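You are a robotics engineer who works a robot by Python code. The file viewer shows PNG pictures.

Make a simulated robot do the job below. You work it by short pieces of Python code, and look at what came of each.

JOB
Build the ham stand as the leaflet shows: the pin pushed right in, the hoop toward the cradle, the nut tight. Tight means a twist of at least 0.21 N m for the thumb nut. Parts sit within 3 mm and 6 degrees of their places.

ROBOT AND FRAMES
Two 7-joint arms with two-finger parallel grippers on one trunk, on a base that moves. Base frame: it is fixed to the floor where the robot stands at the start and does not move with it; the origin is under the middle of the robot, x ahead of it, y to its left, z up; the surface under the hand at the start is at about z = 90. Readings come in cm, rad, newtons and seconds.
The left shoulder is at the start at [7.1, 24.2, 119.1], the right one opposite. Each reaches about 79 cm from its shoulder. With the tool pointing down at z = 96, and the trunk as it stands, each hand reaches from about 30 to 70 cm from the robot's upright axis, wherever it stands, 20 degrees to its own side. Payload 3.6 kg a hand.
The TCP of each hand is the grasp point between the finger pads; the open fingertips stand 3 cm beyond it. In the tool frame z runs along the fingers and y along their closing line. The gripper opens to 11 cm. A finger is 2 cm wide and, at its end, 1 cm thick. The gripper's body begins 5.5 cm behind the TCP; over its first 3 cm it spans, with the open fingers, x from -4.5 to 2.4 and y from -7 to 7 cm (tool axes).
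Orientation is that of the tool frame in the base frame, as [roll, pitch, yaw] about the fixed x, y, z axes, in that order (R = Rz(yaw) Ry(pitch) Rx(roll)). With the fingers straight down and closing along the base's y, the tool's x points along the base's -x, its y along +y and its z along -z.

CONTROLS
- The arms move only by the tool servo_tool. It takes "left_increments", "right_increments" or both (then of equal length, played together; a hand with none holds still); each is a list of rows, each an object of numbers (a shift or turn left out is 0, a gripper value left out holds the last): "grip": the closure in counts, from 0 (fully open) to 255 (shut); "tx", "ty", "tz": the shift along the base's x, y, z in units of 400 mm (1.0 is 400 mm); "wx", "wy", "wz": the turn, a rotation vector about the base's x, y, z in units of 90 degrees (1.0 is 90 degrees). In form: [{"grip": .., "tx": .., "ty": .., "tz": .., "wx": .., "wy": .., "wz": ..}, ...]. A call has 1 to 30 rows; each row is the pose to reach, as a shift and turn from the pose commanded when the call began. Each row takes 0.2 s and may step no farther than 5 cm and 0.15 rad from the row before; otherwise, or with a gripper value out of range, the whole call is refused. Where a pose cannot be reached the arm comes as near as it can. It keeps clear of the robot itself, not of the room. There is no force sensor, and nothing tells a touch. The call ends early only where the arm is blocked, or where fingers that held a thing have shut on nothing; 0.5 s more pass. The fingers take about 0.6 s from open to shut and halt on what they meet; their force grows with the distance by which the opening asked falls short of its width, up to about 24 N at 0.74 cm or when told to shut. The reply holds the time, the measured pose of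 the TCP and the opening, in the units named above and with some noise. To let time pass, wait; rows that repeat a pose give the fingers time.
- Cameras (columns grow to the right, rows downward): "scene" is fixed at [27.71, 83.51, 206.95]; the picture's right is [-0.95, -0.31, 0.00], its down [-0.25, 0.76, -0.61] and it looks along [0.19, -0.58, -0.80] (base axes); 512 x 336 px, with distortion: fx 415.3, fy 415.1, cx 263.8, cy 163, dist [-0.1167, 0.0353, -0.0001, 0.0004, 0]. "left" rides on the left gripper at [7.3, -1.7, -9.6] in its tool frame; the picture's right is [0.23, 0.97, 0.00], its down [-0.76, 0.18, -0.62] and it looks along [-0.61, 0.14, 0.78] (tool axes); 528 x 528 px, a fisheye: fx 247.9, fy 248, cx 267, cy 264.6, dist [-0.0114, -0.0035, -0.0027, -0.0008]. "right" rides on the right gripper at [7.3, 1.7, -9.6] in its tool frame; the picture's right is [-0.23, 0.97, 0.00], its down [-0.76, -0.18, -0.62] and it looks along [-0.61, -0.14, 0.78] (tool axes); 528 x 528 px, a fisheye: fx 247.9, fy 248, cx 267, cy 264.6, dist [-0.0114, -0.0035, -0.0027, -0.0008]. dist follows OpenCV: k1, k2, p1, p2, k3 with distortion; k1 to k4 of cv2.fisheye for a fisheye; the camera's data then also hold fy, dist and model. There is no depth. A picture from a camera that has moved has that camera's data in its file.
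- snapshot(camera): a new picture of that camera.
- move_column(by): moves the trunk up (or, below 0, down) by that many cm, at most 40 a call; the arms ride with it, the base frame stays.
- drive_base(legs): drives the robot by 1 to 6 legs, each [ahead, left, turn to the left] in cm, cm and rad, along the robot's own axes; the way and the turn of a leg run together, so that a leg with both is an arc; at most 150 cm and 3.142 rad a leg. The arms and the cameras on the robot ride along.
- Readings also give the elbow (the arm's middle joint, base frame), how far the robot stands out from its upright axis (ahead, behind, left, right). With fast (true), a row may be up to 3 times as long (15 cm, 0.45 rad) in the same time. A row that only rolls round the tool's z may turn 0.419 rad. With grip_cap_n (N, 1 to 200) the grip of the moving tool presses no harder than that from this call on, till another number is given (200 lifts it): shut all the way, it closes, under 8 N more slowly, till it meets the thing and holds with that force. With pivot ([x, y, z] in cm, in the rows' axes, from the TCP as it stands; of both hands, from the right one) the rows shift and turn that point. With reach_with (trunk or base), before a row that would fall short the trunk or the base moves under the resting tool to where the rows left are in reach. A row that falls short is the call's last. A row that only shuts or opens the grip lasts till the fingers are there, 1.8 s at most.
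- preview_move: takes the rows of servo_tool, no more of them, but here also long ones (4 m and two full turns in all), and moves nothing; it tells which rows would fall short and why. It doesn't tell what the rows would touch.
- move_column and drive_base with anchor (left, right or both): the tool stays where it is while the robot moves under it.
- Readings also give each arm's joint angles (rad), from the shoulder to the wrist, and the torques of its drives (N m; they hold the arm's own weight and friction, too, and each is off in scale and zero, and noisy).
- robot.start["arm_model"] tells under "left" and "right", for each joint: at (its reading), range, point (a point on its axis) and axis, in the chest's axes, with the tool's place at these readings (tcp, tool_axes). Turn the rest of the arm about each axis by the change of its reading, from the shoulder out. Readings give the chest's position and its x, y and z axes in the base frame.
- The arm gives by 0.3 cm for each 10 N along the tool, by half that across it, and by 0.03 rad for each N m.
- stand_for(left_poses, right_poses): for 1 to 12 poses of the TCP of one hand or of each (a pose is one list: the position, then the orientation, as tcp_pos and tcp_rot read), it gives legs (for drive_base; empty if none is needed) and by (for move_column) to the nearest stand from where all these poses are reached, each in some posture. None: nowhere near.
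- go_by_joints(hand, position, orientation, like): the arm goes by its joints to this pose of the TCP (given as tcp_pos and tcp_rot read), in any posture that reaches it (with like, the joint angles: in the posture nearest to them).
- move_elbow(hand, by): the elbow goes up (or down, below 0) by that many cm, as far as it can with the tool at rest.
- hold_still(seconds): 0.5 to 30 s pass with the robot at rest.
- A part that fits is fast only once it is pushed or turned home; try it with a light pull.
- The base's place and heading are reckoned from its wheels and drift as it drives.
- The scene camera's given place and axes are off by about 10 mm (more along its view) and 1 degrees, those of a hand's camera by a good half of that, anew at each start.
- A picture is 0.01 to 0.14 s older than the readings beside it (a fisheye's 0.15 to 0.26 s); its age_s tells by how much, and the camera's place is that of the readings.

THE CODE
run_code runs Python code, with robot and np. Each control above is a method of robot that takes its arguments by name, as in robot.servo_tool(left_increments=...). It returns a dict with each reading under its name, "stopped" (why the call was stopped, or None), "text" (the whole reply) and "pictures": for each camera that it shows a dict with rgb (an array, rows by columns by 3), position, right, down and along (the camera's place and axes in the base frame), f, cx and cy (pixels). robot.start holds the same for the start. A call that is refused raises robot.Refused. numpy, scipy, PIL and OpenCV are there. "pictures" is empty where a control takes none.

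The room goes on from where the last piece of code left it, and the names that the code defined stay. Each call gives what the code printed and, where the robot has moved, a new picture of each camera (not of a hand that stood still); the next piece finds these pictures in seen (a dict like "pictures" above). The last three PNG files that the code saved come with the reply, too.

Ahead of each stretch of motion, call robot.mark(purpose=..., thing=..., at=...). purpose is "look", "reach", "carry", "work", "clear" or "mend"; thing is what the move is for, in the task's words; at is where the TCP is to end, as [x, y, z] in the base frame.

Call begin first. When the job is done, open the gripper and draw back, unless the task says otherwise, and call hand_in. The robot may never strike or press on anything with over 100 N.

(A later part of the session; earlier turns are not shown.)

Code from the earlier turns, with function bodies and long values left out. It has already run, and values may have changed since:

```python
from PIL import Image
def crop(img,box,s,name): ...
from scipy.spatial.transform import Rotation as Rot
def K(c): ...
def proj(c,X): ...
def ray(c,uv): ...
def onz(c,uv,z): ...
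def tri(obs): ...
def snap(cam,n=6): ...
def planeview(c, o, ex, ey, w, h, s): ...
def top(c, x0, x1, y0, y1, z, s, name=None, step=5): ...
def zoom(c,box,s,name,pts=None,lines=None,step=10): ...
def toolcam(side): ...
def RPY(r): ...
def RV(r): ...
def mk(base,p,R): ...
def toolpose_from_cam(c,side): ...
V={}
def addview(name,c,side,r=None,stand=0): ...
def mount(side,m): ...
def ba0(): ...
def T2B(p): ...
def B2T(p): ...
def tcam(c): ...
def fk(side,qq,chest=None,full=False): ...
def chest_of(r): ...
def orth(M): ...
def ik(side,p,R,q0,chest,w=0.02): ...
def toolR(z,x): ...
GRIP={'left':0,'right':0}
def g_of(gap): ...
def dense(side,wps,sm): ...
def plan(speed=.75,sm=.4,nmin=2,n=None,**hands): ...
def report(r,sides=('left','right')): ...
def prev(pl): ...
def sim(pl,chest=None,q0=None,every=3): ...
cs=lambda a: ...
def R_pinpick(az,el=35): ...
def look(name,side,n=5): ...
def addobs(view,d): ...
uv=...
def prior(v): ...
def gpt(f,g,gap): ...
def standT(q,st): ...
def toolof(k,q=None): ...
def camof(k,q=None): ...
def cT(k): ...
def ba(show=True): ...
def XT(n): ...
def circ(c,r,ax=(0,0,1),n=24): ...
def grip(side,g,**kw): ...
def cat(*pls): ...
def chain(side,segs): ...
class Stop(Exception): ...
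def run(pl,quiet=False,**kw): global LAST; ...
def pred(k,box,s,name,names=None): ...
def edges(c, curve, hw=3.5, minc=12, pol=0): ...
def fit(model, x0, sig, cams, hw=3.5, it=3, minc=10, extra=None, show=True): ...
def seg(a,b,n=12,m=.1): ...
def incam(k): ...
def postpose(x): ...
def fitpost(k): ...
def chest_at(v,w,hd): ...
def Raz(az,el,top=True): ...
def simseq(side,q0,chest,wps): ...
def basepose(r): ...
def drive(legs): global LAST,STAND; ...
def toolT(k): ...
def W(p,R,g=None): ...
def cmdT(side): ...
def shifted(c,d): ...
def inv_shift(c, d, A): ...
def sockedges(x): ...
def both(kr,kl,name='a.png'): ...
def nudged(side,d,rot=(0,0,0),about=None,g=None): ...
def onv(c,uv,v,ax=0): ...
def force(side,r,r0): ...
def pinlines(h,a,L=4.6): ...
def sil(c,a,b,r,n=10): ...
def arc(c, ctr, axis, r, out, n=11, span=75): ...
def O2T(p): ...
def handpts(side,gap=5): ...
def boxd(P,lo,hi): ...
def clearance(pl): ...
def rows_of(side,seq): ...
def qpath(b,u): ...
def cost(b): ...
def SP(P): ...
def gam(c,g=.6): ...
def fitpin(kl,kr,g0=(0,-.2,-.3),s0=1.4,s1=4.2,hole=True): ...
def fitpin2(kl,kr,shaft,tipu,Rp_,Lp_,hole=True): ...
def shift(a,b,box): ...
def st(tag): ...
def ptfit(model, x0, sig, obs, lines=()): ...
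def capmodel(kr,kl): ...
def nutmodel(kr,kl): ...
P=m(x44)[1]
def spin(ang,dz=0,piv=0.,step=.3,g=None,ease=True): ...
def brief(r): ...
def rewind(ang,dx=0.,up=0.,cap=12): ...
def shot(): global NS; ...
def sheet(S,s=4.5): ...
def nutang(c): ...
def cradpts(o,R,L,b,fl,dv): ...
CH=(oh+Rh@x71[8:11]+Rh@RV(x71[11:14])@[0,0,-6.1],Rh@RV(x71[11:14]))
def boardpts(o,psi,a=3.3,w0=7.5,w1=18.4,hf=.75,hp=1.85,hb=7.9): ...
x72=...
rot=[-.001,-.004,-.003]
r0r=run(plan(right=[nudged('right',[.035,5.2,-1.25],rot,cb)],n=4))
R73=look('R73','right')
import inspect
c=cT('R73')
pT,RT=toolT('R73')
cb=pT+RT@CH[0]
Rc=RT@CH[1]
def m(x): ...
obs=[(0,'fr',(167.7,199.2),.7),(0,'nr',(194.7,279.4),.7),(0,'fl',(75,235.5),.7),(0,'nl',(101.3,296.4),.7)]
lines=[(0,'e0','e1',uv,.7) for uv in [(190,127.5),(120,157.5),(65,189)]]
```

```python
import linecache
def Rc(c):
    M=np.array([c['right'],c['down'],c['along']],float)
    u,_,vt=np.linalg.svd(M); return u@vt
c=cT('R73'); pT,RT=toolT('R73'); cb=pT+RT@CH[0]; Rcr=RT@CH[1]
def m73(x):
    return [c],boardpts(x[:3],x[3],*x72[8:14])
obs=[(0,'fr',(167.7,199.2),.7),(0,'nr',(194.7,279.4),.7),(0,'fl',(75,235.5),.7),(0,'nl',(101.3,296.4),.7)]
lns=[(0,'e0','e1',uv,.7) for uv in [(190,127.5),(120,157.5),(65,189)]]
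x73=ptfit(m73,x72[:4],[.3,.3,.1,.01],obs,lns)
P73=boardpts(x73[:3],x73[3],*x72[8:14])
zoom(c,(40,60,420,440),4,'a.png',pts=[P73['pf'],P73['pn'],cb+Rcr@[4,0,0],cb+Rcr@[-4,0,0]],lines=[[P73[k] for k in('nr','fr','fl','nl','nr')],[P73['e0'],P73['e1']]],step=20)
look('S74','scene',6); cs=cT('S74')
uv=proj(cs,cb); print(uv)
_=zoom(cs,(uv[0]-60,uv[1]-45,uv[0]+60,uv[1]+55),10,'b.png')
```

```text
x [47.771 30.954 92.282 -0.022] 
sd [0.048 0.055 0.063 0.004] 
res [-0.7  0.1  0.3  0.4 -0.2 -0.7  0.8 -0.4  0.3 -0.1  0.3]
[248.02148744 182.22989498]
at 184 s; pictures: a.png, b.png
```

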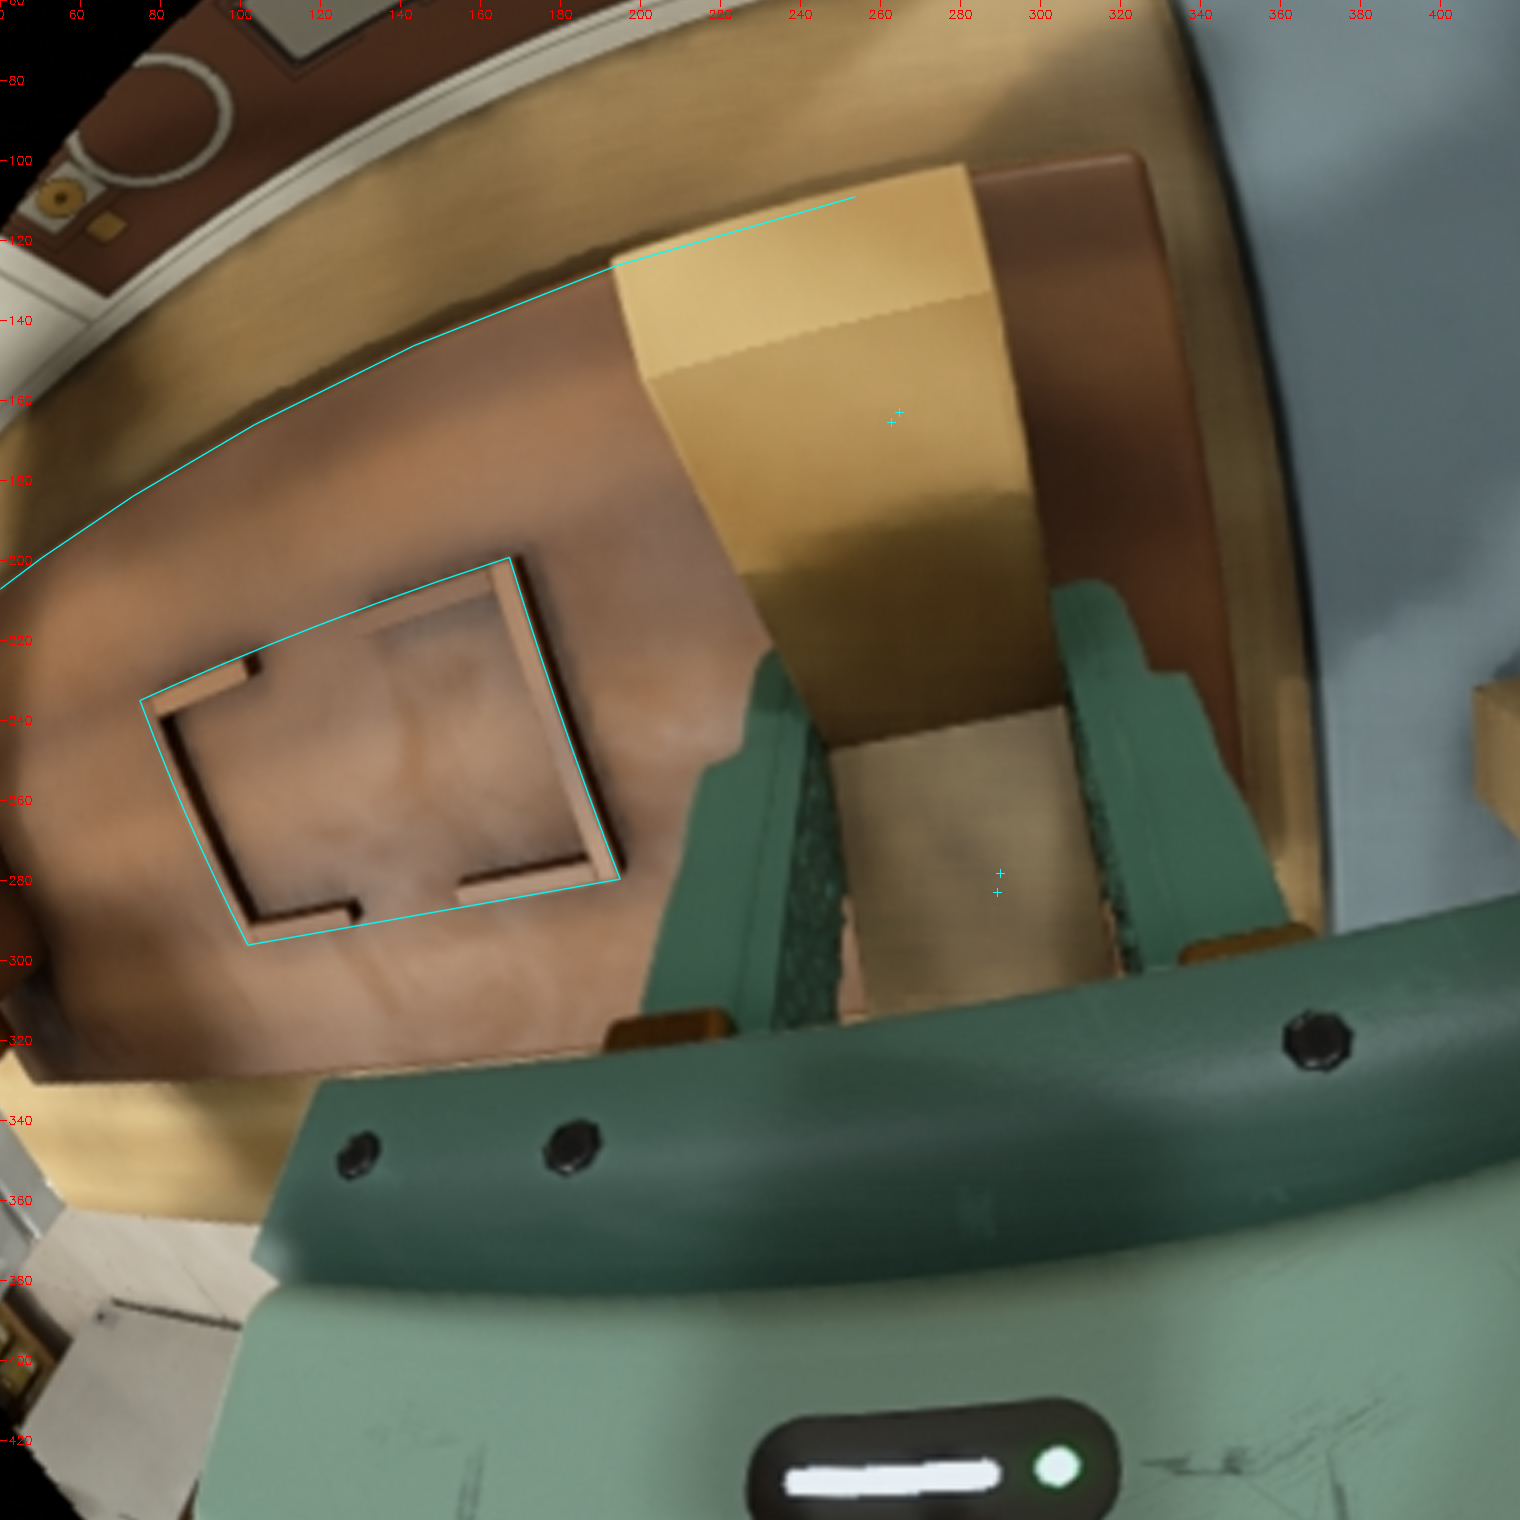

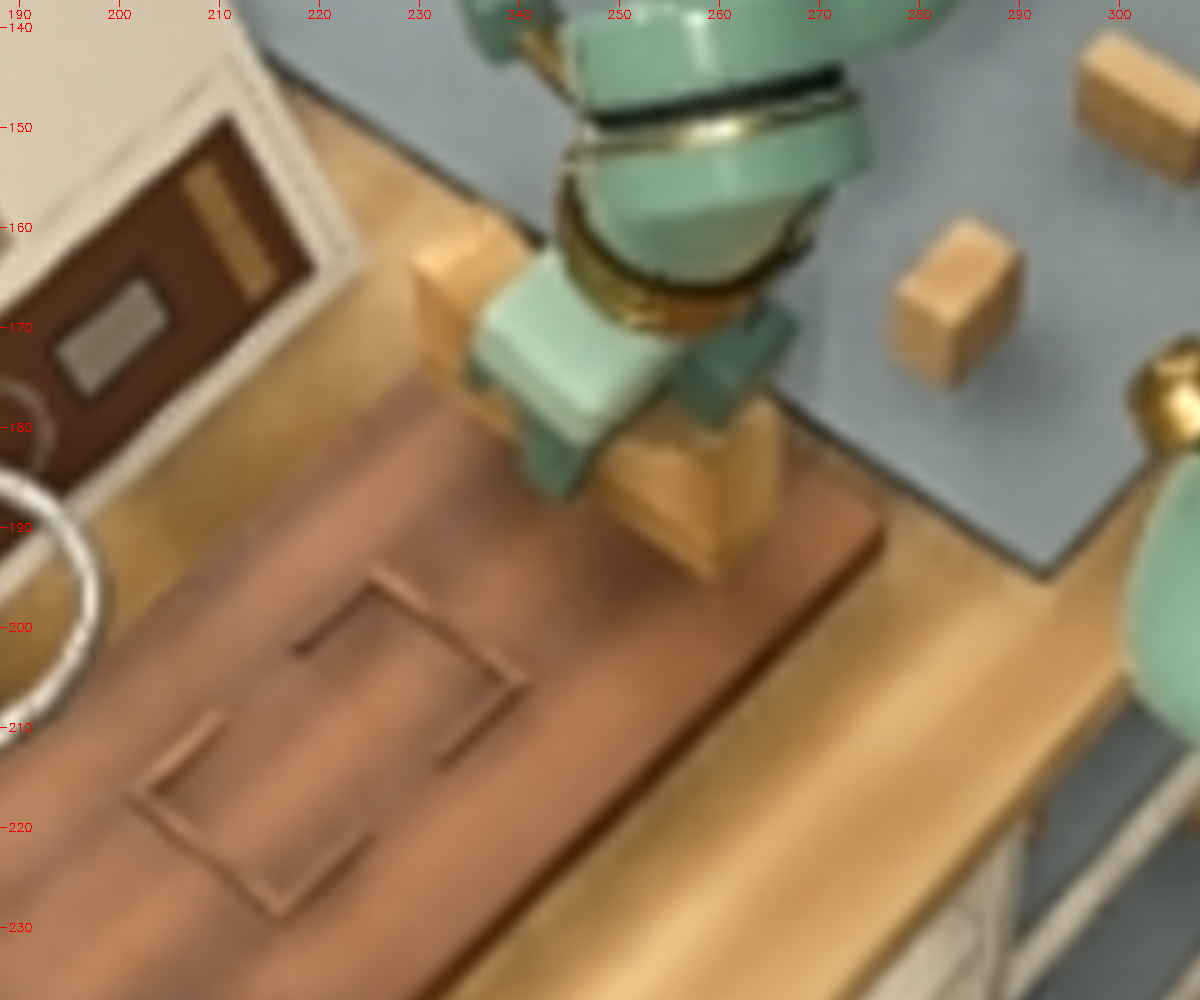

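```python
p,R=cmdT('right'); cbc=p+R@CH[0]
w1=nudged('right',[.11,-.09,-.2],rot=(0,-.003,-.006),about=cbc)
w2=nudged('right',[.11,-.09,-.55],rot=(0,-.003,-.006),about=cbc)
w3=nudged('right',[.11,-.09,-.9],rot=(0,-.003,-.006),about=cbc)
wE=nudged('right',[.11,-.09,-2.26],rot=(0,-.003,-.006),about=cbc)
robot.mark(purpose='carry',thing='cradle',at=wE[0].round(1).tolist())
g=GRIP['right']
r=run({'right':[(w[0],w[1],g) for w in (w1,w2,w3)]})
print(force('right',r,r0r))
look('R75','right',5)
pT,RT=toolT('R75'); print(pT+RT@CH[0], Rot.from_matrix(RT@CH[1]).as_rotvec())
print(shift(V['R73']['c'] if 'c' in V['R73'] else cT('R73'),cT('R75'),(215,140,295,260)))
```

```text
t 185.1 stopped None
right T [46.79 30.61 97.12] err [-0.05  0.1  -0.04] [-0.001 -0.001  0.   ] gap 3.19 
  q [1.82, 1.141, -1.822, 2.33, -2.421, 1.723, 1.084] tau [10.08, -0.37, 6.31, -1.02, -0.57, -0.61, 0.05] elbow [ 39.   2. 120.]
[-2.  -0.3 -0.9]
R75 cam-cmd (tool axes) [-0.11  0.1  -0.07] (T) [-0.12 -0.1   0.05] [0.0009 0.0029 0.0013] cam-read [-0.04  0.2  -0.1 ] fk-cmd [-0.18 -0.04  0.04]
[47.70599332 30.9117529  93.71061214] [-0.00006241 -0.00405928 -0.02467167]
(array([-0.09,  0.28]), 0.997)
at 185 s; pictures: scene, right
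```

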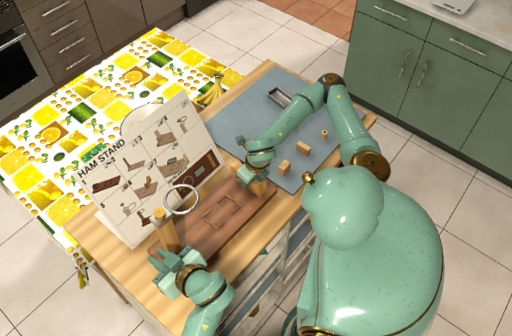

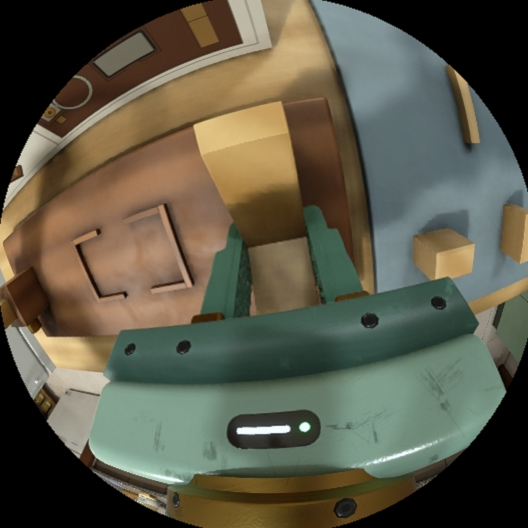

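```python
r0c=r
ws=[nudged('right',[0,0,-d]) for d in (.35,.75,1.1,1.35)]
r=run({'right':[(w[0],w[1],g) for w in ws]})
print(force('right',r,r0r),force('right',r,r0c))
look('R76','right',5)
pT,RT=toolT('R76'); print(pT+RT@CH[0], Rot.from_matrix(RT@CH[1]).as_rotvec())
print(shift(cT('R73'),cT('R76'),(215,140,295,260)))
```

```text
t 186.2 stopped None
right T [46.69 30.5  95.82] err [-0.16 -0.02  0.01] [ 0.001 -0.001 -0.001] gap 3.19 
  q [1.826, 1.134, -1.876, 2.325, -2.435, 1.674, 1.121] tau [9.53, -0.63, 4.94, -0.64, -0.47, -0.36, 0.07] elbow [ 39.   2. 120.]
[-1.3  0.4  2.1] [0.7 0.7 2.9]
R76 cam-cmd (tool axes) [-0.15  0.18 -0.08] (T) [-0.17 -0.17  0.04] [-0.0003 -0.0002  0.0007] cam-read [ 0.    0.16 -0.03] fk-cmd [-0.09 -0.    0.11]
[47.66531312 30.8445452  92.37640219] [-0.00124004 -0.00718052 -0.02530091]
(array([-0.21,  0.39]), 0.993)
at 186 s; pictures: scene, right
```

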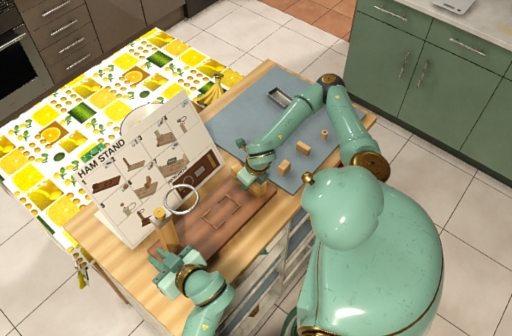

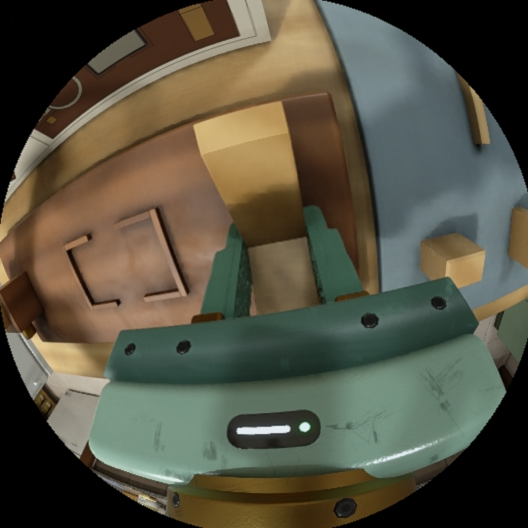

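```python
ws=[nudged('right',[.04,.02,-d]) for d in (.35,.65)]
robot.mark(purpose='work',thing='cradle',at=ws[-1][0].round(1).tolist())
r=run({'right':[(w[0],w[1],g) for w in ws]})
print(force('right',r,r0r),force('right',r,r0c))
look('R77','right',5)
pT,RT=toolT('R77'); print(pT+RT@CH[0], Rot.from_matrix(RT@CH[1]).as_rotvec())
print(shift(cT('R73'),cT('R77'),(215,140,295,260)), shift(cT('R76'),cT('R77'),(60,200,195,315)))
```

```text
t 186.9 stopped None
right T [46.68 30.49 95.81] err [-0.21 -0.04  0.65] [ 0.    -0.005 -0.001] gap 3.2 
  q [1.822, 1.133, -1.876, 2.323, -2.44, 1.672, 1.122] tau [4.25, -2.01, 0.9, -0.29, 0.49, -0.43, 0.09] elbow [ 39.   2. 120.]
[-0.1 -2.9 17.8] [ 1.9 -2.6 18.6]
R77 cam-cmd (tool axes) [ 0.03  0.06 -0.66] (T) [-0.13 -0.06  0.65] [ 0.0015 -0.0039 -0.0007] cam-read [0.07 0.01 0.02] fk-cmd [-0.14 -0.    0.7 ]
[47.71406803 30.90059167 92.1435077 ] [ 0.00059088 -0.01084144 -0.02667473]
(array([-0.2,  0.4]), 0.993) (array([-0.56,  0.66]), 0.996)
at 187 s; pictures: scene
```

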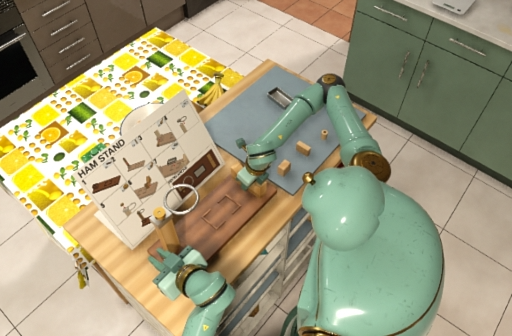

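```python
look('S77','scene',8); cs=cT('S77'); look('L77','left',8); cl=cT('L77')
uv=proj(cs,cb)
_=zoom(cs,(uv[0]-40,uv[1]-30,uv[0]+40,uv[1]+40),12,'b.png')
Image.fromarray(cl['rgb']).resize((1584,1584),Image.BICUBIC).save('a.png')
print(list(V.keys()))
```

```text
L77 cam-cmd (tool axes) [-0.17 -0.24  0.25] (T) [ 0.3  -0.25  0.05] [ 0.004   0.0014 -0.0017] cam-read [-0.16  0.09  0.16] fk-cmd [ 0.05 -0.28  0.07]
['S0', 'L0', 'R0', 'L1', 'R1', 'S1', 'L2', 'R2', 'L3', 'R3', 'L4', 'R4', 'S4', 'R5', 'L5', 'R6', 'L6', 'R7', 'L7', 'S7', 'R8', 'L8', 'R9', 'R10', 'L10', 'R11', 'L11', 'S11', 'R12', 'L12', 'R13', 'L13', 'R14', 'L14', 'R15', 'L15', 'R16', 'L16', 'R17', 'L17', 'R18', 'L18', 'R19', 'L19', 'R20', 'L20', 'R21', 'L21', 'R22', 'L22', 'R23', 'R24', 'L24', 'R25', 'L25', 'R26', 'L26', 'R27', 'L27', 'R28', 'R29', 'R30', 'R31', 'R32', 'R33', 'R34', 'R35', 'L35', 'R36', 'L36', 'R37', 'R38', 'L38', 'S38', 'R39', 'L39', 'R40', 'L40', 'R41', 'L41', 'R42', 'R43', 'L43', 'R44', 'L44', 'R45', 'L45', 'R46', 'L46', 'R470', 'L470', 'R471', 'L471', 'R49', 'L49', 'R50', 'L50', 'R51', 'L51', 'R52', 'L52', 'R53', 'L53', 'R54', 'L54', 'R55', 'L55', 'R56', 'L56', 'R57', 'L57', 'R58', 'L58', 'R59', 'L59', 'R60', 'L60', 'R61', 'L61', 'R62', 'L62', 'R63', 'L63', 'R64', 'L64', 'R65', 'L65', 'R66', 'L66', 'R67', 'L67', 'R68', 'L68', 'R69', 'L69', 'R70', 'L70', 'S60', 'S70', 'R71', 'R72', 'L72', 'S72', 'R73', 'S74', 'R75', 'R76', 'R77', 'S77', 'L77']
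at 187 s; pictures: b.png, a.png
```

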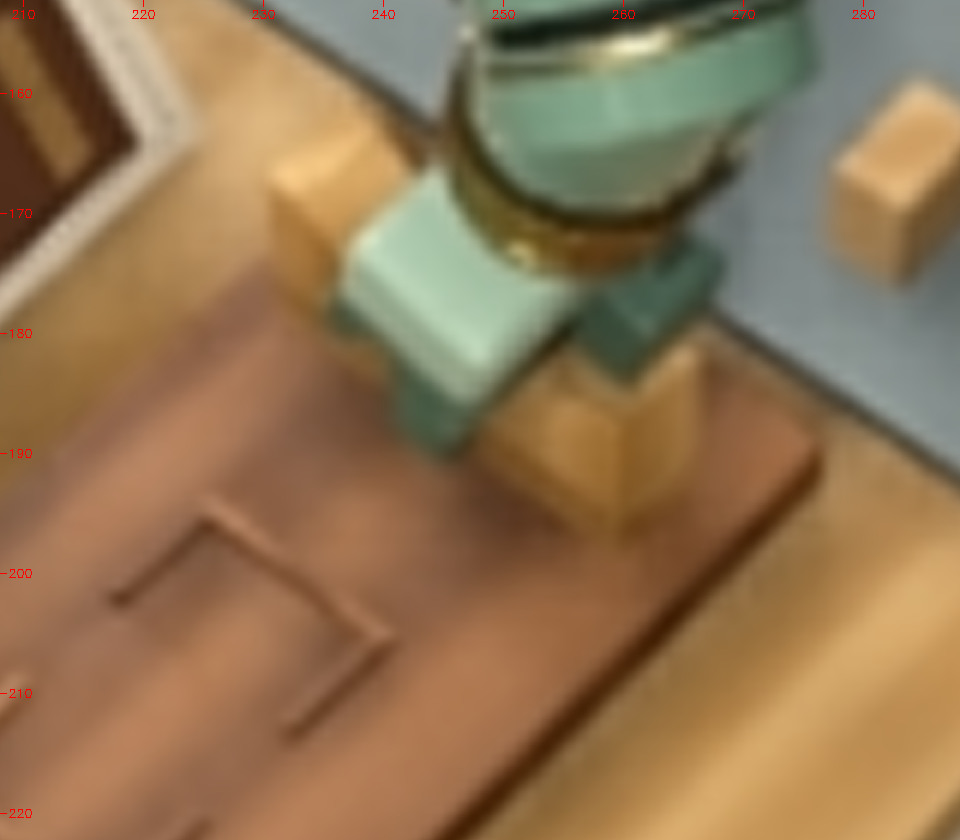

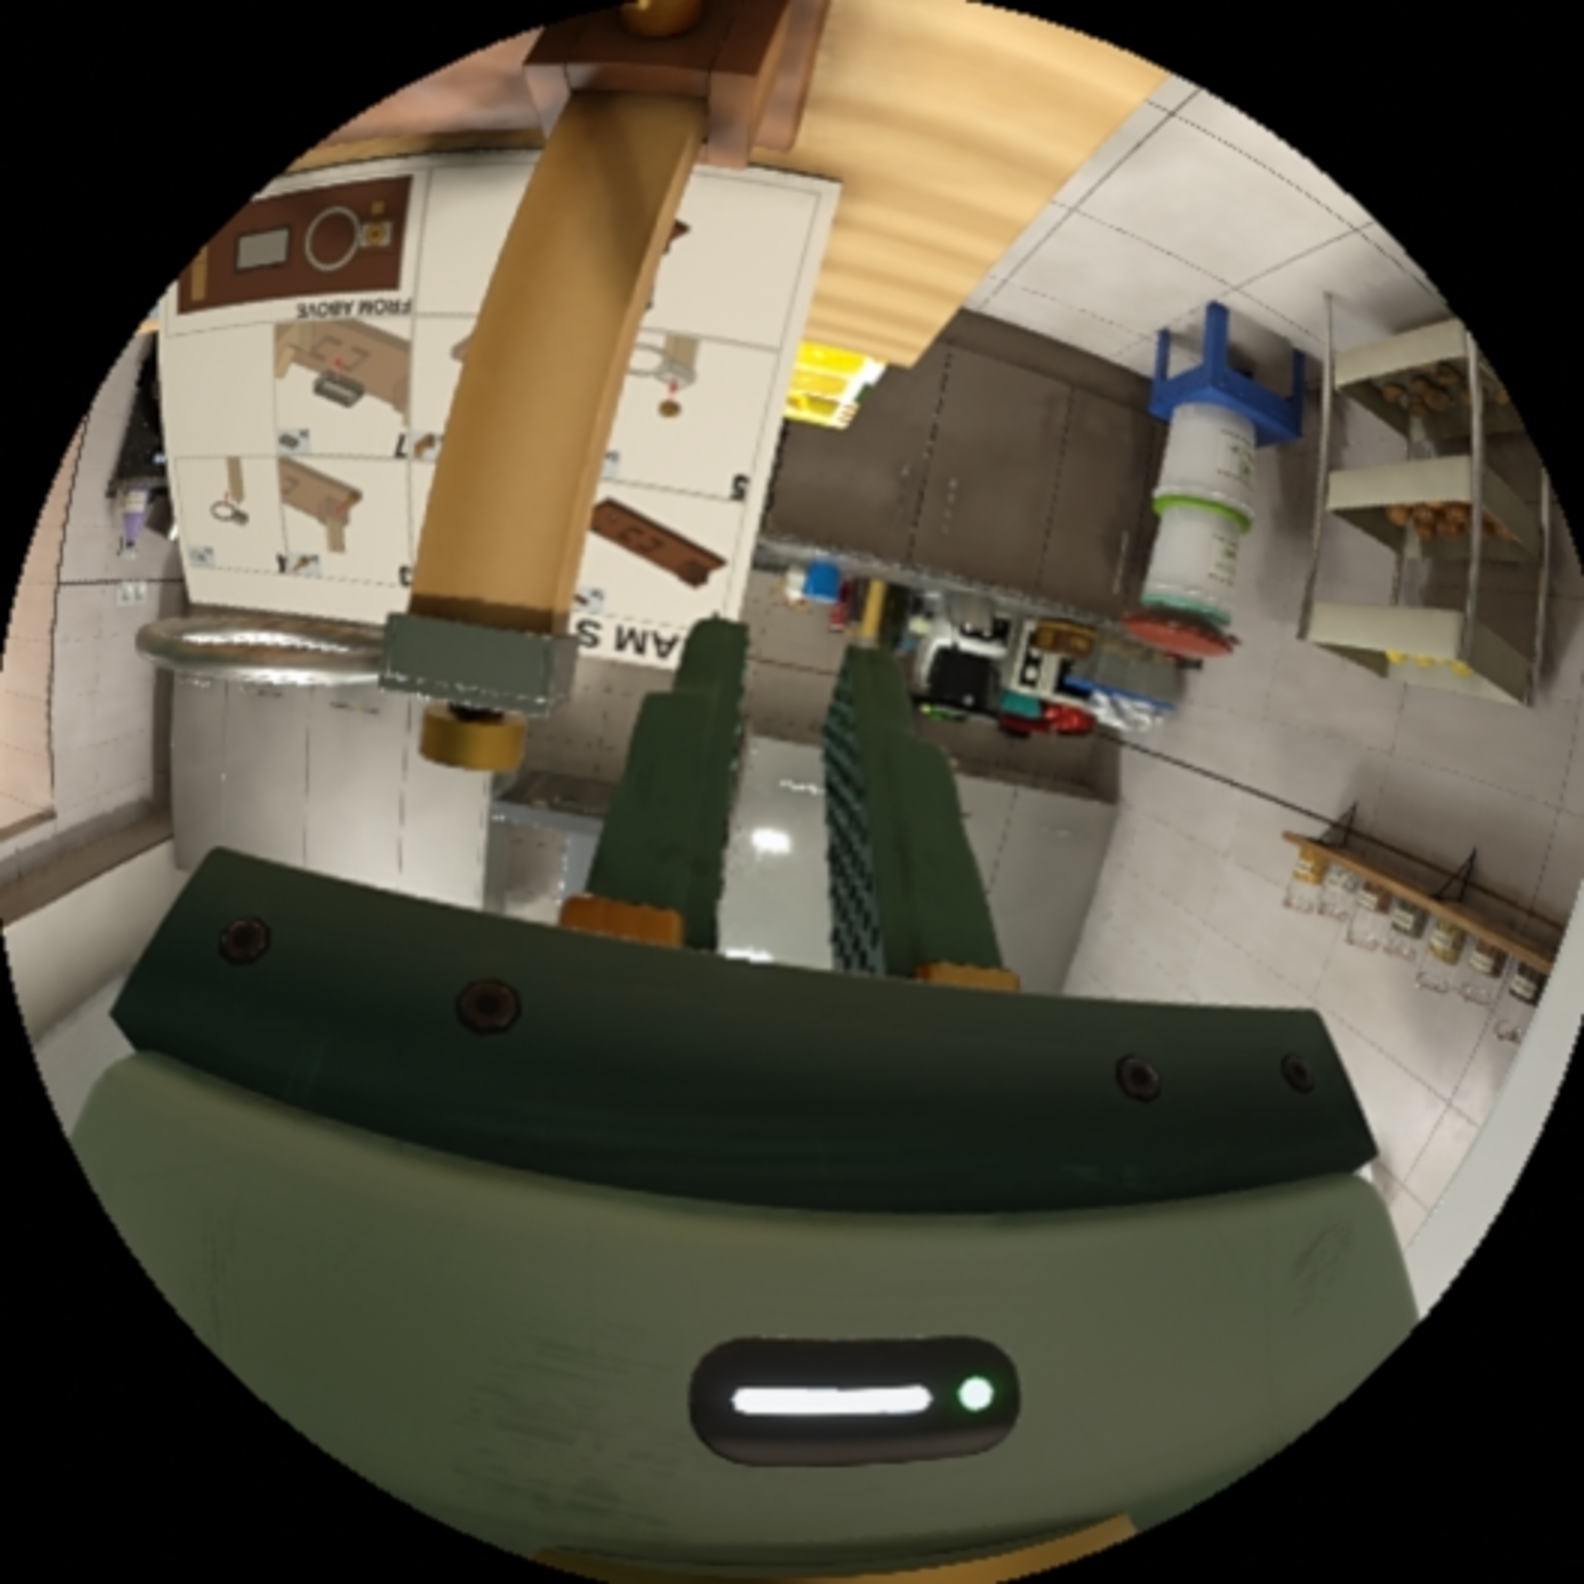

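```python
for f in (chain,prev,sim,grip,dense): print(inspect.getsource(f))
p,R=cmdT('right'); print(p)
for el in (90,83,76,70):
    Rt=Raz(-9.7,el); 
    tipc=np.array([64.2,-7.8,91.08+.35+.95*np.cos(np.radians(el))])
    pg=tipc-2.92*Rt[:,2]+.5*np.array([*Rt[:2,2],0])
    print(el,pg.round(2))
    pl=plan(right=[W(p+[0,0,7.5],R,g_of(5.4)),W([52,18,104.5],Raz(-4,76),g_of(7)),W(pg+[0,0,4.2],Rt,g_of(8)),W(pg,Rt,g_of(8))])
    prev(pl)
```

```text
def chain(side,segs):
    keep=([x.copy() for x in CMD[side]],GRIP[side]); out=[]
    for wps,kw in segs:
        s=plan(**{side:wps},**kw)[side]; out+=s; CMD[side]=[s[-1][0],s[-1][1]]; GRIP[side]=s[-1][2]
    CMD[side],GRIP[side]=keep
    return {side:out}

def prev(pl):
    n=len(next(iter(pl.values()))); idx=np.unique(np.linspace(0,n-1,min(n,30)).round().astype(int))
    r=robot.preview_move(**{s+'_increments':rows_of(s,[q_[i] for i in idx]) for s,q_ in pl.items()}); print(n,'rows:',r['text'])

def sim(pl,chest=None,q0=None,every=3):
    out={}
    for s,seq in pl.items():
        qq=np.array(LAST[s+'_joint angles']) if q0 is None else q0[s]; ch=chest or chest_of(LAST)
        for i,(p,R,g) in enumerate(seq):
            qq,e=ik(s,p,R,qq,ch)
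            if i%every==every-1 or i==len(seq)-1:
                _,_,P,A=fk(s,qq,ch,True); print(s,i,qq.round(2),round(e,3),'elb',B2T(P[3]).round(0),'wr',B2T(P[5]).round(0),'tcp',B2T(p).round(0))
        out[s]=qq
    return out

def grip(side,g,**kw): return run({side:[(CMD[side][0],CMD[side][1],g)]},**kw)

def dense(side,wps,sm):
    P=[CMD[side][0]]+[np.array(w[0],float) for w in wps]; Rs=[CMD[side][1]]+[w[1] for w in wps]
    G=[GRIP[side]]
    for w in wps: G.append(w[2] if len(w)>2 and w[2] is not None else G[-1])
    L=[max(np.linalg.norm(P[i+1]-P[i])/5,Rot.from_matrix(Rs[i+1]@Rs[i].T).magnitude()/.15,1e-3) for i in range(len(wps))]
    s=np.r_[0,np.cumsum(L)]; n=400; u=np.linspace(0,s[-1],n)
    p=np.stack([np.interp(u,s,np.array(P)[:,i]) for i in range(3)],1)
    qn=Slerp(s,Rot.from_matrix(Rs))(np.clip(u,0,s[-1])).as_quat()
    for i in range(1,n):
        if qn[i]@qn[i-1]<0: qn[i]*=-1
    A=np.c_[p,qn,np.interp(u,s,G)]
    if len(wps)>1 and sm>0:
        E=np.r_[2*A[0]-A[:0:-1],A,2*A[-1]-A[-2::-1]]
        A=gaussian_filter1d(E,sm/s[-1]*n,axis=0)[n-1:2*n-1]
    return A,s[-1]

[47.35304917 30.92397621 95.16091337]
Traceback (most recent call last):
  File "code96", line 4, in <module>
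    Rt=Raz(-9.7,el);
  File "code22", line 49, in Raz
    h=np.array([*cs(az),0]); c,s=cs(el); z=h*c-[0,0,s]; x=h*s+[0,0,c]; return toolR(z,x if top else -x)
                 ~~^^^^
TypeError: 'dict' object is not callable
at 187 s; pictures: none, as the robot has not moved
```

```python
import ast
defs={}
for i_ in range(0,100):
    src=''.join(linecache.getlines(f'code{i_}'))
    if not src: continue
    try: tr_=ast.parse(src)
    except Exception: continue
    for n_ in tr_.body:
        if isinstance(n_,ast.FunctionDef): defs[n_.name]=(i_,ast.get_source_segment(src,n_))
        if isinstance(n_,ast.Assign) and isinstance(n_.value,ast.Lambda) and isinstance(n_.targets[0],ast.Name): defs[n_.targets[0].id]=(i_,ast.get_source_segment(src,n_))
for k_,(i_,s_) in defs.items():
    if not callable(globals().get(k_)): print(k_,i_,s_[:300])
```

```text
cs 11 cs=lambda a:(np.cos(D(a)),np.sin(D(a)))
at 187 s; pictures: none, as the robot has not moved
```

```python
exec(defs['cs'][1])
p,R=cmdT('right'); print(p)
def tray_grasp(cen,az,el,h=.35):
    Rt=Raz(az,el); tipc=np.array([cen[0],cen[1],cen[2]+h+.95*np.cos(np.radians(el))])
    return tipc-2.92*Rt[:,2]+.8*np.array([*Rt[:2,2],0]),Rt
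for el in (90,83,76,70):
    pg,Rt=tray_grasp([64.2,-7.8,91.08],-9.7,el)
    print(el,pg.round(2))
    pl=plan(right=[W(p+[0,0,7.5],R,g_of(5.4)),W([52,18,104.5],Raz(-4,76),g_of(7)),W(pg+[0,0,4.2],Rt,g_of(8)),W(pg,Rt,g_of(8))])
    prev(pl); sim(pl,every=50)
```

```text
[47.35304917 30.92397621 95.16091337]
90 [64.2  -7.8  94.35]
17 rows: every row is in reach
right 16 [ 1.73  1.24 -1.88  0.71 -1.83  1.65 -0.52] 0.0 elb [ 36.  -0. 118.] wr [ 64.  -8. 113.] tcp [64. -8. 94.]
83 [63.95 -7.76 94.44]
17 rows: every row is in reach
right 16 [ 1.8   1.38 -1.92  0.96 -1.84  1.48 -0.33] 0.0 elb [ 33.  -3. 119.] wr [ 61.  -8. 113.] tcp [63. -8. 94.]
76 [63.69 -7.71 94.49]
17 rows: every row is in reach
right 16 [ 1.87  1.48 -1.97  1.14 -1.87  1.32 -0.18] 0.0 elb [ 30.  -5. 119.] wr [ 59.  -7. 113.] tcp [63. -8. 94.]
70 [63.49 -7.68 94.5 ]
16 rows: every row is in reach
right 15 [ 1.92  1.56 -2.01  1.27 -1.92  1.19 -0.06] 0.0 elb [ 28.  -6. 118.] wr [ 57.  -7. 112.] tcp [63. -8. 94.]
at 187 s; pictures: scene
```

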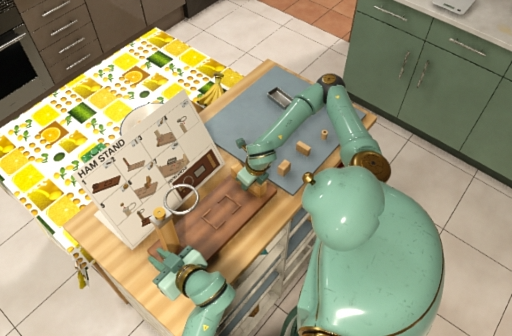

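```python
print([j['range'] for j in robot.start['arm_model']['right']['joints']] if 'joints' in robot.start['arm_model']['right'] else robot.start['arm_model']['right'])
fc=np.array([47.98,43.88,92.27])
for el in (83,76):
    pg,Rt=tray_grasp([64.2,-7.8,91.08],-9.7,el); pp,Rp=tray_grasp(fc,88.7,el)
    pl=plan(right=[W(p+[0,0,7.5],R,g_of(5.4)),W(pg+[0,0,4.2],Rt,g_of(8)),W(pg+[-2,2,7],Rt),W(pp+[0,-20,9],Raz(60,el)),W(pp+[0,-5,8.5],Rp),W(pp+[0,0,2.5],Rp),W(pp,Rp)])
    prev(pl); sim(pl,every=4)
```

```text
{'at': [2.39896, 0.82048, -1.63782, 1.82736, -1.88338, 2.37103, -2.95345], 'range': [[-1.15192, 2.96706], [-0.40143, 2.56563], [-2.56563, 2.56563], [0.03491, 2.51327], [-2.86234, 2.86234], [-2.86234, 2.86234], [-3.00197, 3.00197]], 'point': [[1.93, -17.36, 0.02], [1.93, -24.17, 0.02], [6.24, -31.01, 4.72], [17.89, -45.0, 17.14], [23.35, -38.79, 22.14], [31.34, -22.26, 28.97], [32.12, -22.27, 23.52]], 'axis': [[0.0, -1.0, 0.0], [0.737, 0.0, -0.6759], [0.4608, -0.7315, 0.5026], [-0.7023, 0.0457, 0.7104], [0.4079, 0.8437, 0.349], [-0.0897, 0.8505, -0.5182], [0.1415, -0.0002, -0.9899]], 'slides': [False, False, False, False, False, False, False], 'tcp': [34.03, -22.27, 10.16], 'tool_axes': [[-0.9899, -0.0002, -0.1415], [-0.0002, 1.0, -0.0002], [0.1415, -0.0002, -0.9899]]}
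34 rows: every row is in reach
right 3 [ 2.    1.29 -1.82  2.28 -2.29  1.8   0.84] 0.0 elb [ 35.  -1. 121.] wr [ 44.  26. 121.] tcp [ 49.  26. 102.]
right 7 [ 2.01  1.55 -1.85  1.98 -2.25  1.75  0.35] 0.0 elb [ 29.  -6. 119.] wr [ 51.  13. 119.] tcp [ 55.  13. 101.]
right 11 [ 1.98  1.53 -1.88  1.44 -2.12  1.68 -0.09] 0.0 elb [ 29.  -5. 119.] wr [ 58.  -1. 118.] tcp [60. -1. 99.]
right 15 [ 2.03  1.53 -1.85  1.33 -2.15  1.8  -0.33] 0.0 elb [ 29.  -5. 119.] wr [ 58.  -4. 121.] tcp [ 60.  -4. 102.]
right 19 [ 2.06  1.61 -1.82  1.79 -2.18  1.88 -0.42] 0.0 elb [ 27.  -6. 119.] wr [ 53.   6. 122.] tcp [ 55.   7. 103.]
right 23 [ 2.07  1.52 -1.8   2.1  -2.11  1.88 -0.48] 0.0 elb [ 29.  -5. 120.] wr [ 49.  16. 123.] tcp [ 50.  18. 104.]
right 27 [ 2.02  1.21 -1.77  2.17 -1.98  1.76 -0.5 ] 0.0 elb [ 37.   0. 123.] wr [ 47.  28. 123.] tcp [ 48.  30. 104.]
right 31 [ 1.86  0.82 -1.76  2.   -1.98  1.59 -0.49] 0.0 elb [ 43.  11. 122.] wr [ 47.  39. 119.] tcp [ 48.  42. 100.]
right 33 [ 1.76  0.76 -1.78  1.96 -2.04  1.51 -0.43] 0.0 elb [ 44.  13. 120.] wr [ 47.  41. 114.] tcp [48. 43. 96.]
34 rows: every row is in reach
right 3 [ 2.    1.29 -1.82  2.29 -2.3   1.8   0.85] 0.0 elb [ 35.  -1. 121.] wr [ 44.  26. 121.] tcp [ 49.  26. 102.]
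right 7 [ 2.    1.57 -1.85  2.03 -2.29  1.72  0.4 ] 0.0 elb [ 28.  -6. 119.] wr [ 50.  13. 119.] tcp [ 54.  13. 101.]
right 11 [ 1.99  1.6  -1.87  1.54 -2.15  1.58 -0.  ] 0.0 elb [ 27.  -6. 119.] wr [ 56.  -0. 118.] tcp [60. -1. 99.]
right 15 [ 2.02  1.62 -1.82  1.46 -2.16  1.66 -0.22] 0.0 elb [ 27.  -7. 119.] wr [ 56.  -3. 120.] tcp [ 60.  -4. 102.]
right 19 [ 2.04  1.69 -1.79  1.87 -2.15  1.74 -0.36] 0.0 elb [ 25.  -7. 118.] wr [ 51.   5. 121.] tcp [ 55.   7. 103.]
right 23 [ 2.05  1.61 -1.77  2.15 -2.06  1.74 -0.45] 0.0 elb [ 27.  -6. 119.] wr [ 47.  14. 123.] tcp [ 50.  18. 104.]
right 27 [ 2.01  1.3  -1.76  2.21 -1.93  1.62 -0.48] 0.0 elb [ 35.  -1. 122.] wr [ 46.  25. 123.] tcp [ 48.  30. 104.]
right 31 [ 1.85  0.9  -1.76  2.05 -1.93  1.44 -0.47] 0.0 elb [ 42.   8. 121.] wr [ 47.  37. 118.] tcp [ 48.  41. 100.]
right 33 [ 1.76  0.84 -1.79  2.01 -2.    1.36 -0.4 ] 0.0 elb [ 43.  10. 119.] wr [ 47.  38. 114.] tcp [48. 43. 96.]
at 187 s; pictures: scene
```

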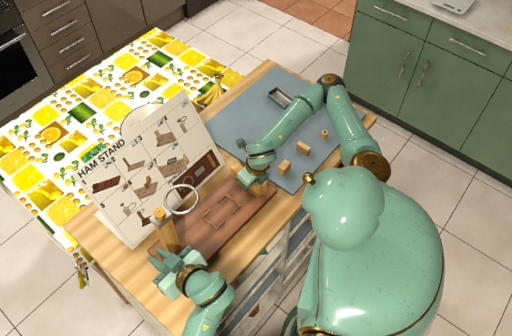

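```python
p,R=cmdT('right'); EL=78
pg,Rt=tray_grasp([64.2,-7.8,91.08],-9.7,EL)
wu=W(p+[-.05,0,.6],R)
robot.mark(purpose='clear',thing='cradle',at=W(p+[0,0,6],R)[0].round(1).tolist())
run({'right':[(wu[0],wu[1],GRIP['right']),(wu[0],wu[1],g_of(5.4))]})
pl=plan(right=[W(p+[0,0,7.8],R,g_of(5.6)),W([51.5,19,104],Raz(-4,77),g_of(7)),W(pg+[-2.2,3.5,7],Rt,g_of(8)),W(pg+[-.7,.1,4.2],Rt,g_of(8))],speed=.75,sm=.35)
print([B2T(x[0]).round(1).tolist() for x in pl['right'][:6]])
robot.mark(purpose='reach',thing='tray',at=W(pg,Rt)[0].round(1).tolist())
r=run(pl)
look('R78','right',8); c=cT('R78')
TRY=np.array([[59.73,-4.31,93.1],[69.44,-5.96,93.1],[68.63,-11.2,93.1],[59.04,-9.56,93.1]])
_=zoom(c,(170,90,390,340),7,'a.png',pts=TRY)
```

```text
t 187.5 stopped None
right T [46.76 30.63 95.69] err [-0.07  0.1  -0.07] [0.001 0.001 0.001] gap 5.34 
  q [1.82, 1.129, -1.873, 2.323, -2.435, 1.674, 1.122] tau [9.64, -1.21, 5.21, -0.47, -0.14, -0.25, 0.03] elbow [ 39.   2. 120.]
[[46.8, 30.5, 97.4], [46.9, 30.5, 100.5], [47.4, 29.1, 102.8], [48.5, 25.9, 103.4], [49.7, 22.4, 103.7], [50.9, 19.0, 103.9]]
t 191.0 stopped None
right T [62.41 -8.31 98.57] err [-0.14 -0.27 -0.11] [0.005 0.001 0.001] gap 7.89 
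  q [1.81, 1.511, -1.733, 1.164, -2.032, 1.557, -0.272] tau [7.18, -1.39, 5.91, -1.6, 0.0, -0.37, -0.06] elbow [ 30.  -5. 119.]
R78 cam-cmd (tool axes) [-0.01  0.29  0.12] (T) [-0.03 -0.29 -0.12] [0.0046 0.0039 0.0012] cam-read [0.1  0.   0.03] fk-cmd [-0.12 -0.3  -0.04]
at 191 s; pictures: scene, right, a.png
```

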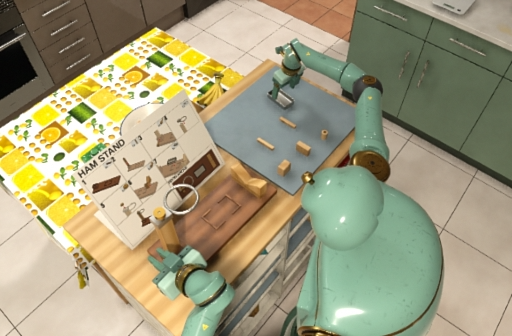

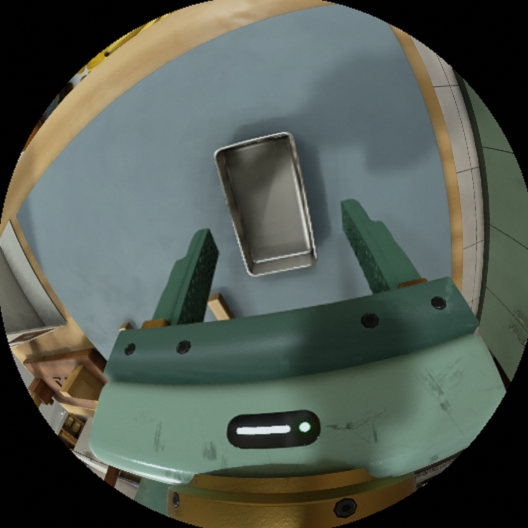

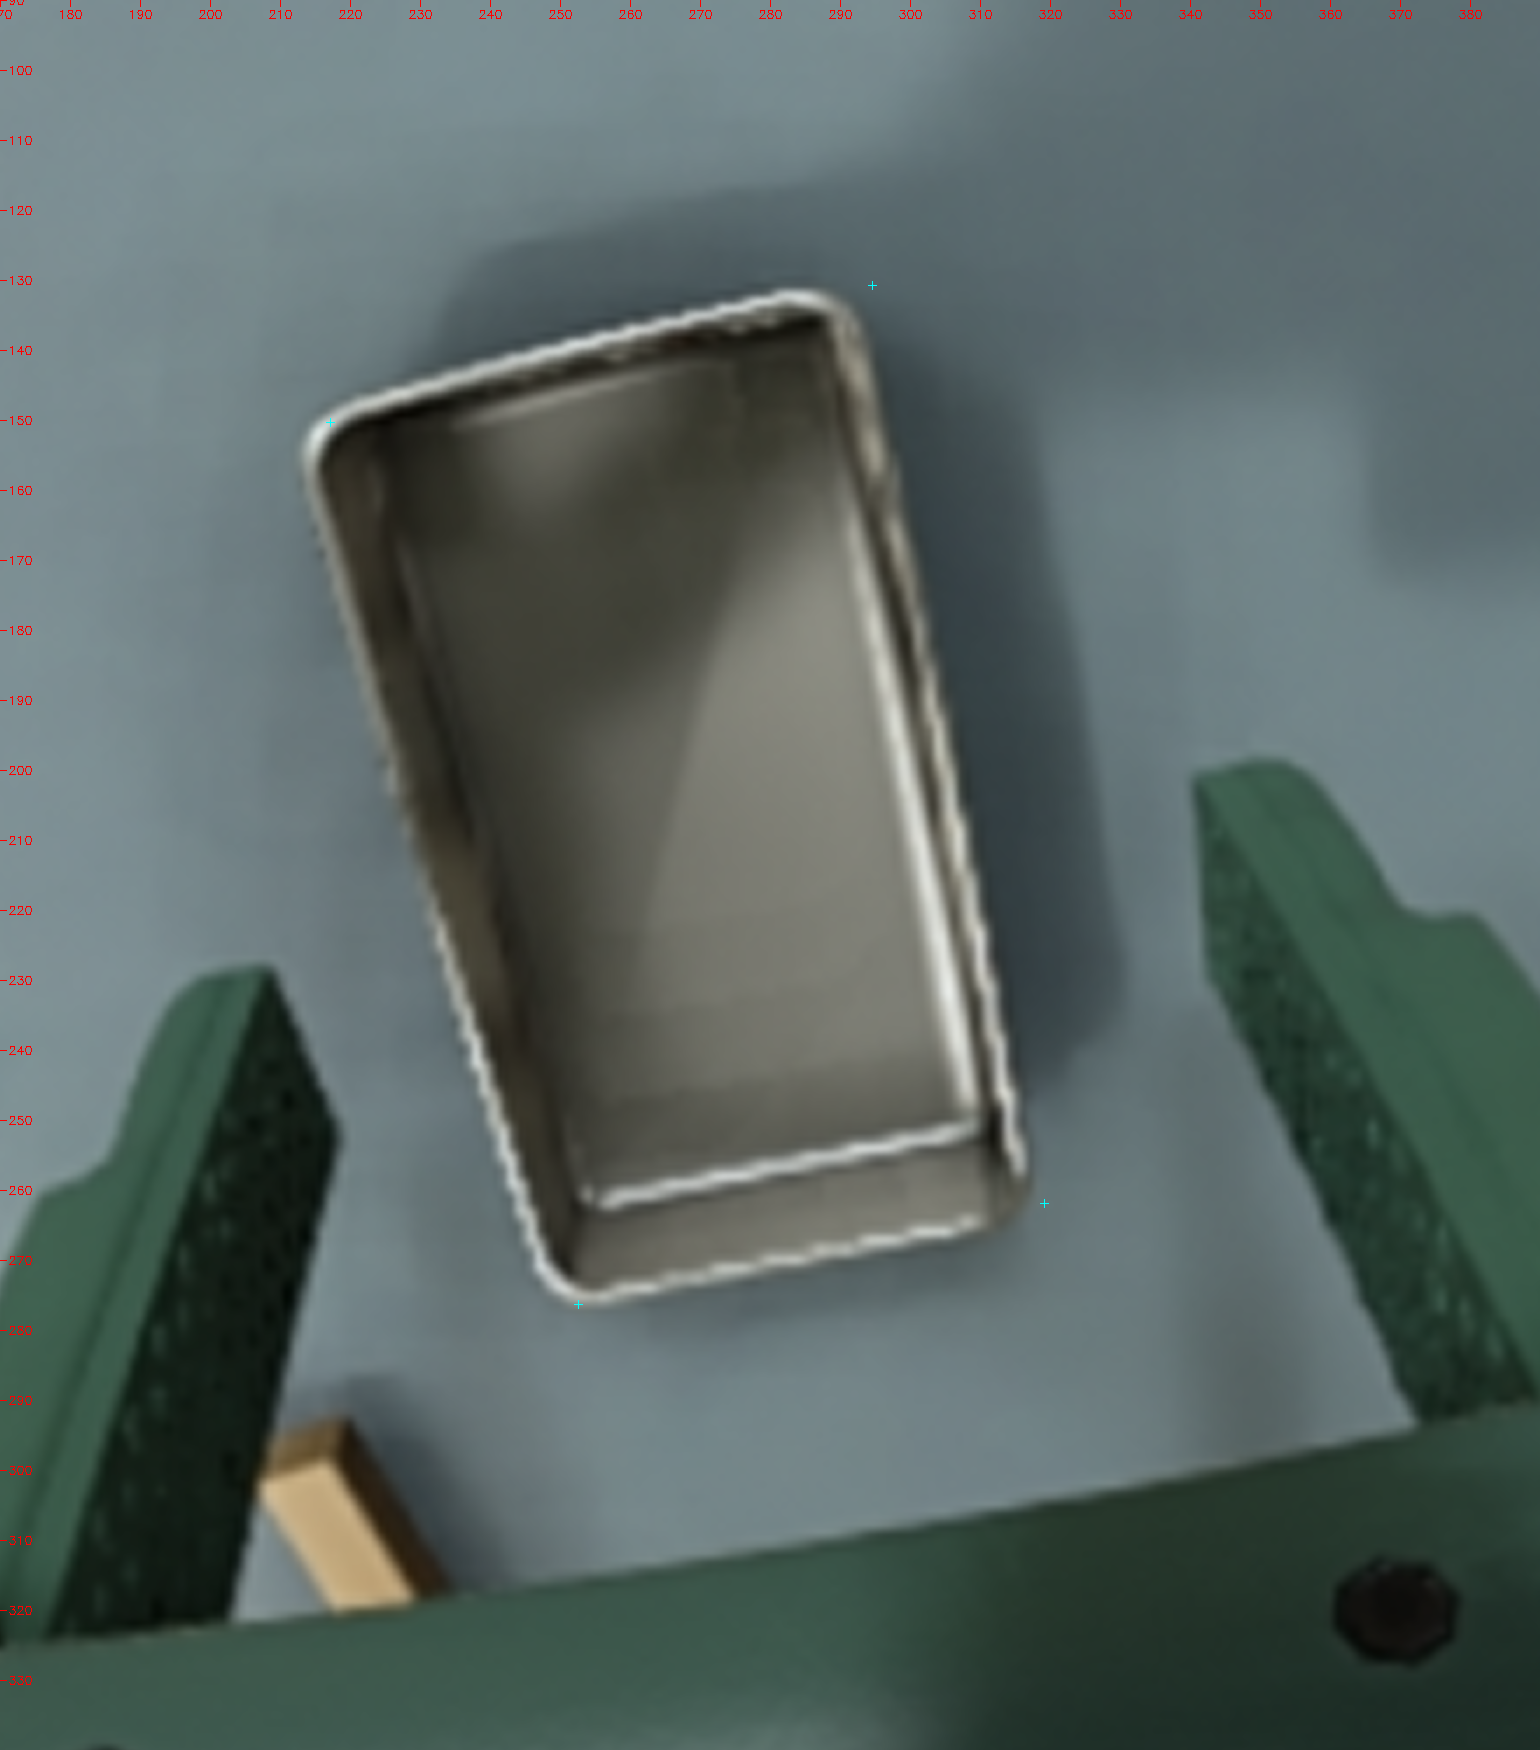

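```python
def traypts(o,Rm,a=5,b=2.8):
    return {k:np.array(o)+Rm@np.array(v_) for k,v_ in dict(fl=(a,b,0),fr=(a,-b,0),nl=(-a,b,0),nr=(-a,-b,0)).items()}
def tl(i,far,left,right,near,sd=.5):
    return [(i,'fl','fr',u,sd) for u in far]+[(i,'fl','nl',u,sd) for u in left]+[(i,'fr','nr',u,sd) for u in right]+[(i,'nl','nr',u,sd) for u in near]
L78=tl(0,[(225,146.6),(250,139),(278,131.7)],[(215.2,163),(225.3,200),(243,262)],[(295,146),(306,200),(316,252)],[(260,275.5),(285,270.5),(308,265.8)])
c78=cT('R78')
x78=ptfit(lambda x:([c78],traypts(x[:3],RV([0,0,x[3]]),x[4],x[5])),[64.2,-7.8,93.1,-.17,5,2.7],[1,1,.05,.2,.5,.5],[],L78)
print(np.degrees(x78[3]))
print(toolT('R78')[0],cmdT('right')[0])
pg,Rt=tray_grasp([x78[0],x78[1],91.08],np.degrees(x78[3]),EL); print(pg)
```

```text
x [64.263 -7.492 93.1   -0.161  5.006  2.746] 
sd [0.022 0.019 0.05  0.005 0.024 0.019] 
res [ 1.6  0.  -1.6 -1.  -0.1  1.5 -0.2  0.7 -0.5  0.7  0.  -0.7]
-9.237832028457863
[63.00915674 -7.81334634 98.60538985] [63.06552874 -7.62573447 98.6837071 ]
[63.82822194 -7.42132666 94.4837071 ]
at 191 s; pictures: none, as the robot has not moved
```

```python
pgc=pg+[.06,.15,.1]
robot.mark(purpose='reach',thing='tray',at=W(pgc,Rt)[0].round(1).tolist())
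r=run(plan(right=[W(pgc,Rt,g_of(7))],n=4))
look('R79','right',8); rA=r
r=grip('right',255,grip_cap_n=16)
look('R80','right',8); print(force('right',r,rA))
a_=zoom(cT('R79'),(175,105,355,345),5,None); b_=zoom(cT('R80'),(175,105,355,345),5,None)
Image.fromarray(np.hstack([a_,b_])).save('a.png')
```

```text
t 192.2 stopped None
right T [63.42 -7.85 94.5 ] err [ 0.05 -0.16 -0.08] [ 0.004  0.004 -0.009] gap 6.99 
  q [1.702, 1.461, -1.765, 1.11, -1.911, 1.398, -0.216] tau [7.36, 0.67, 5.29, -1.55, 0.02, -0.44, 0.02] elbow [ 31.  -4. 118.]
R79 cam-cmd (tool axes) [0.09 0.24 0.08] (T) [ 0.06 -0.25 -0.07] [ 0.0046  0.005  -0.0086] cam-read [ 0.03  0.09 -0.01] fk-cmd [-0.08 -0.18 -0.01]
t 193.5 stopped None
right T [63.48 -7.88 94.6 ] err [ 0.12 -0.19  0.02] [ 0.004  0.002 -0.001] gap 5.46 
  q [1.7, 1.459, -1.763, 1.103, -1.909, 1.4, -0.23] tau [6.8, 0.04, 5.04, -1.54, 0.01, -0.51, 0.04] elbow [ 31.  -4. 118.]
R80 cam-cmd (tool axes) [ 0.04  0.28 -0.08] (T) [-0.03 -0.28  0.09] [0.0009 0.006  0.    ] cam-read [-0.11  0.11 -0.1 ] fk-cmd [-0.08 -0.26  0.02]
[-1.1 -0.   1.8]
at 193 s; pictures: scene, right, a.png
```

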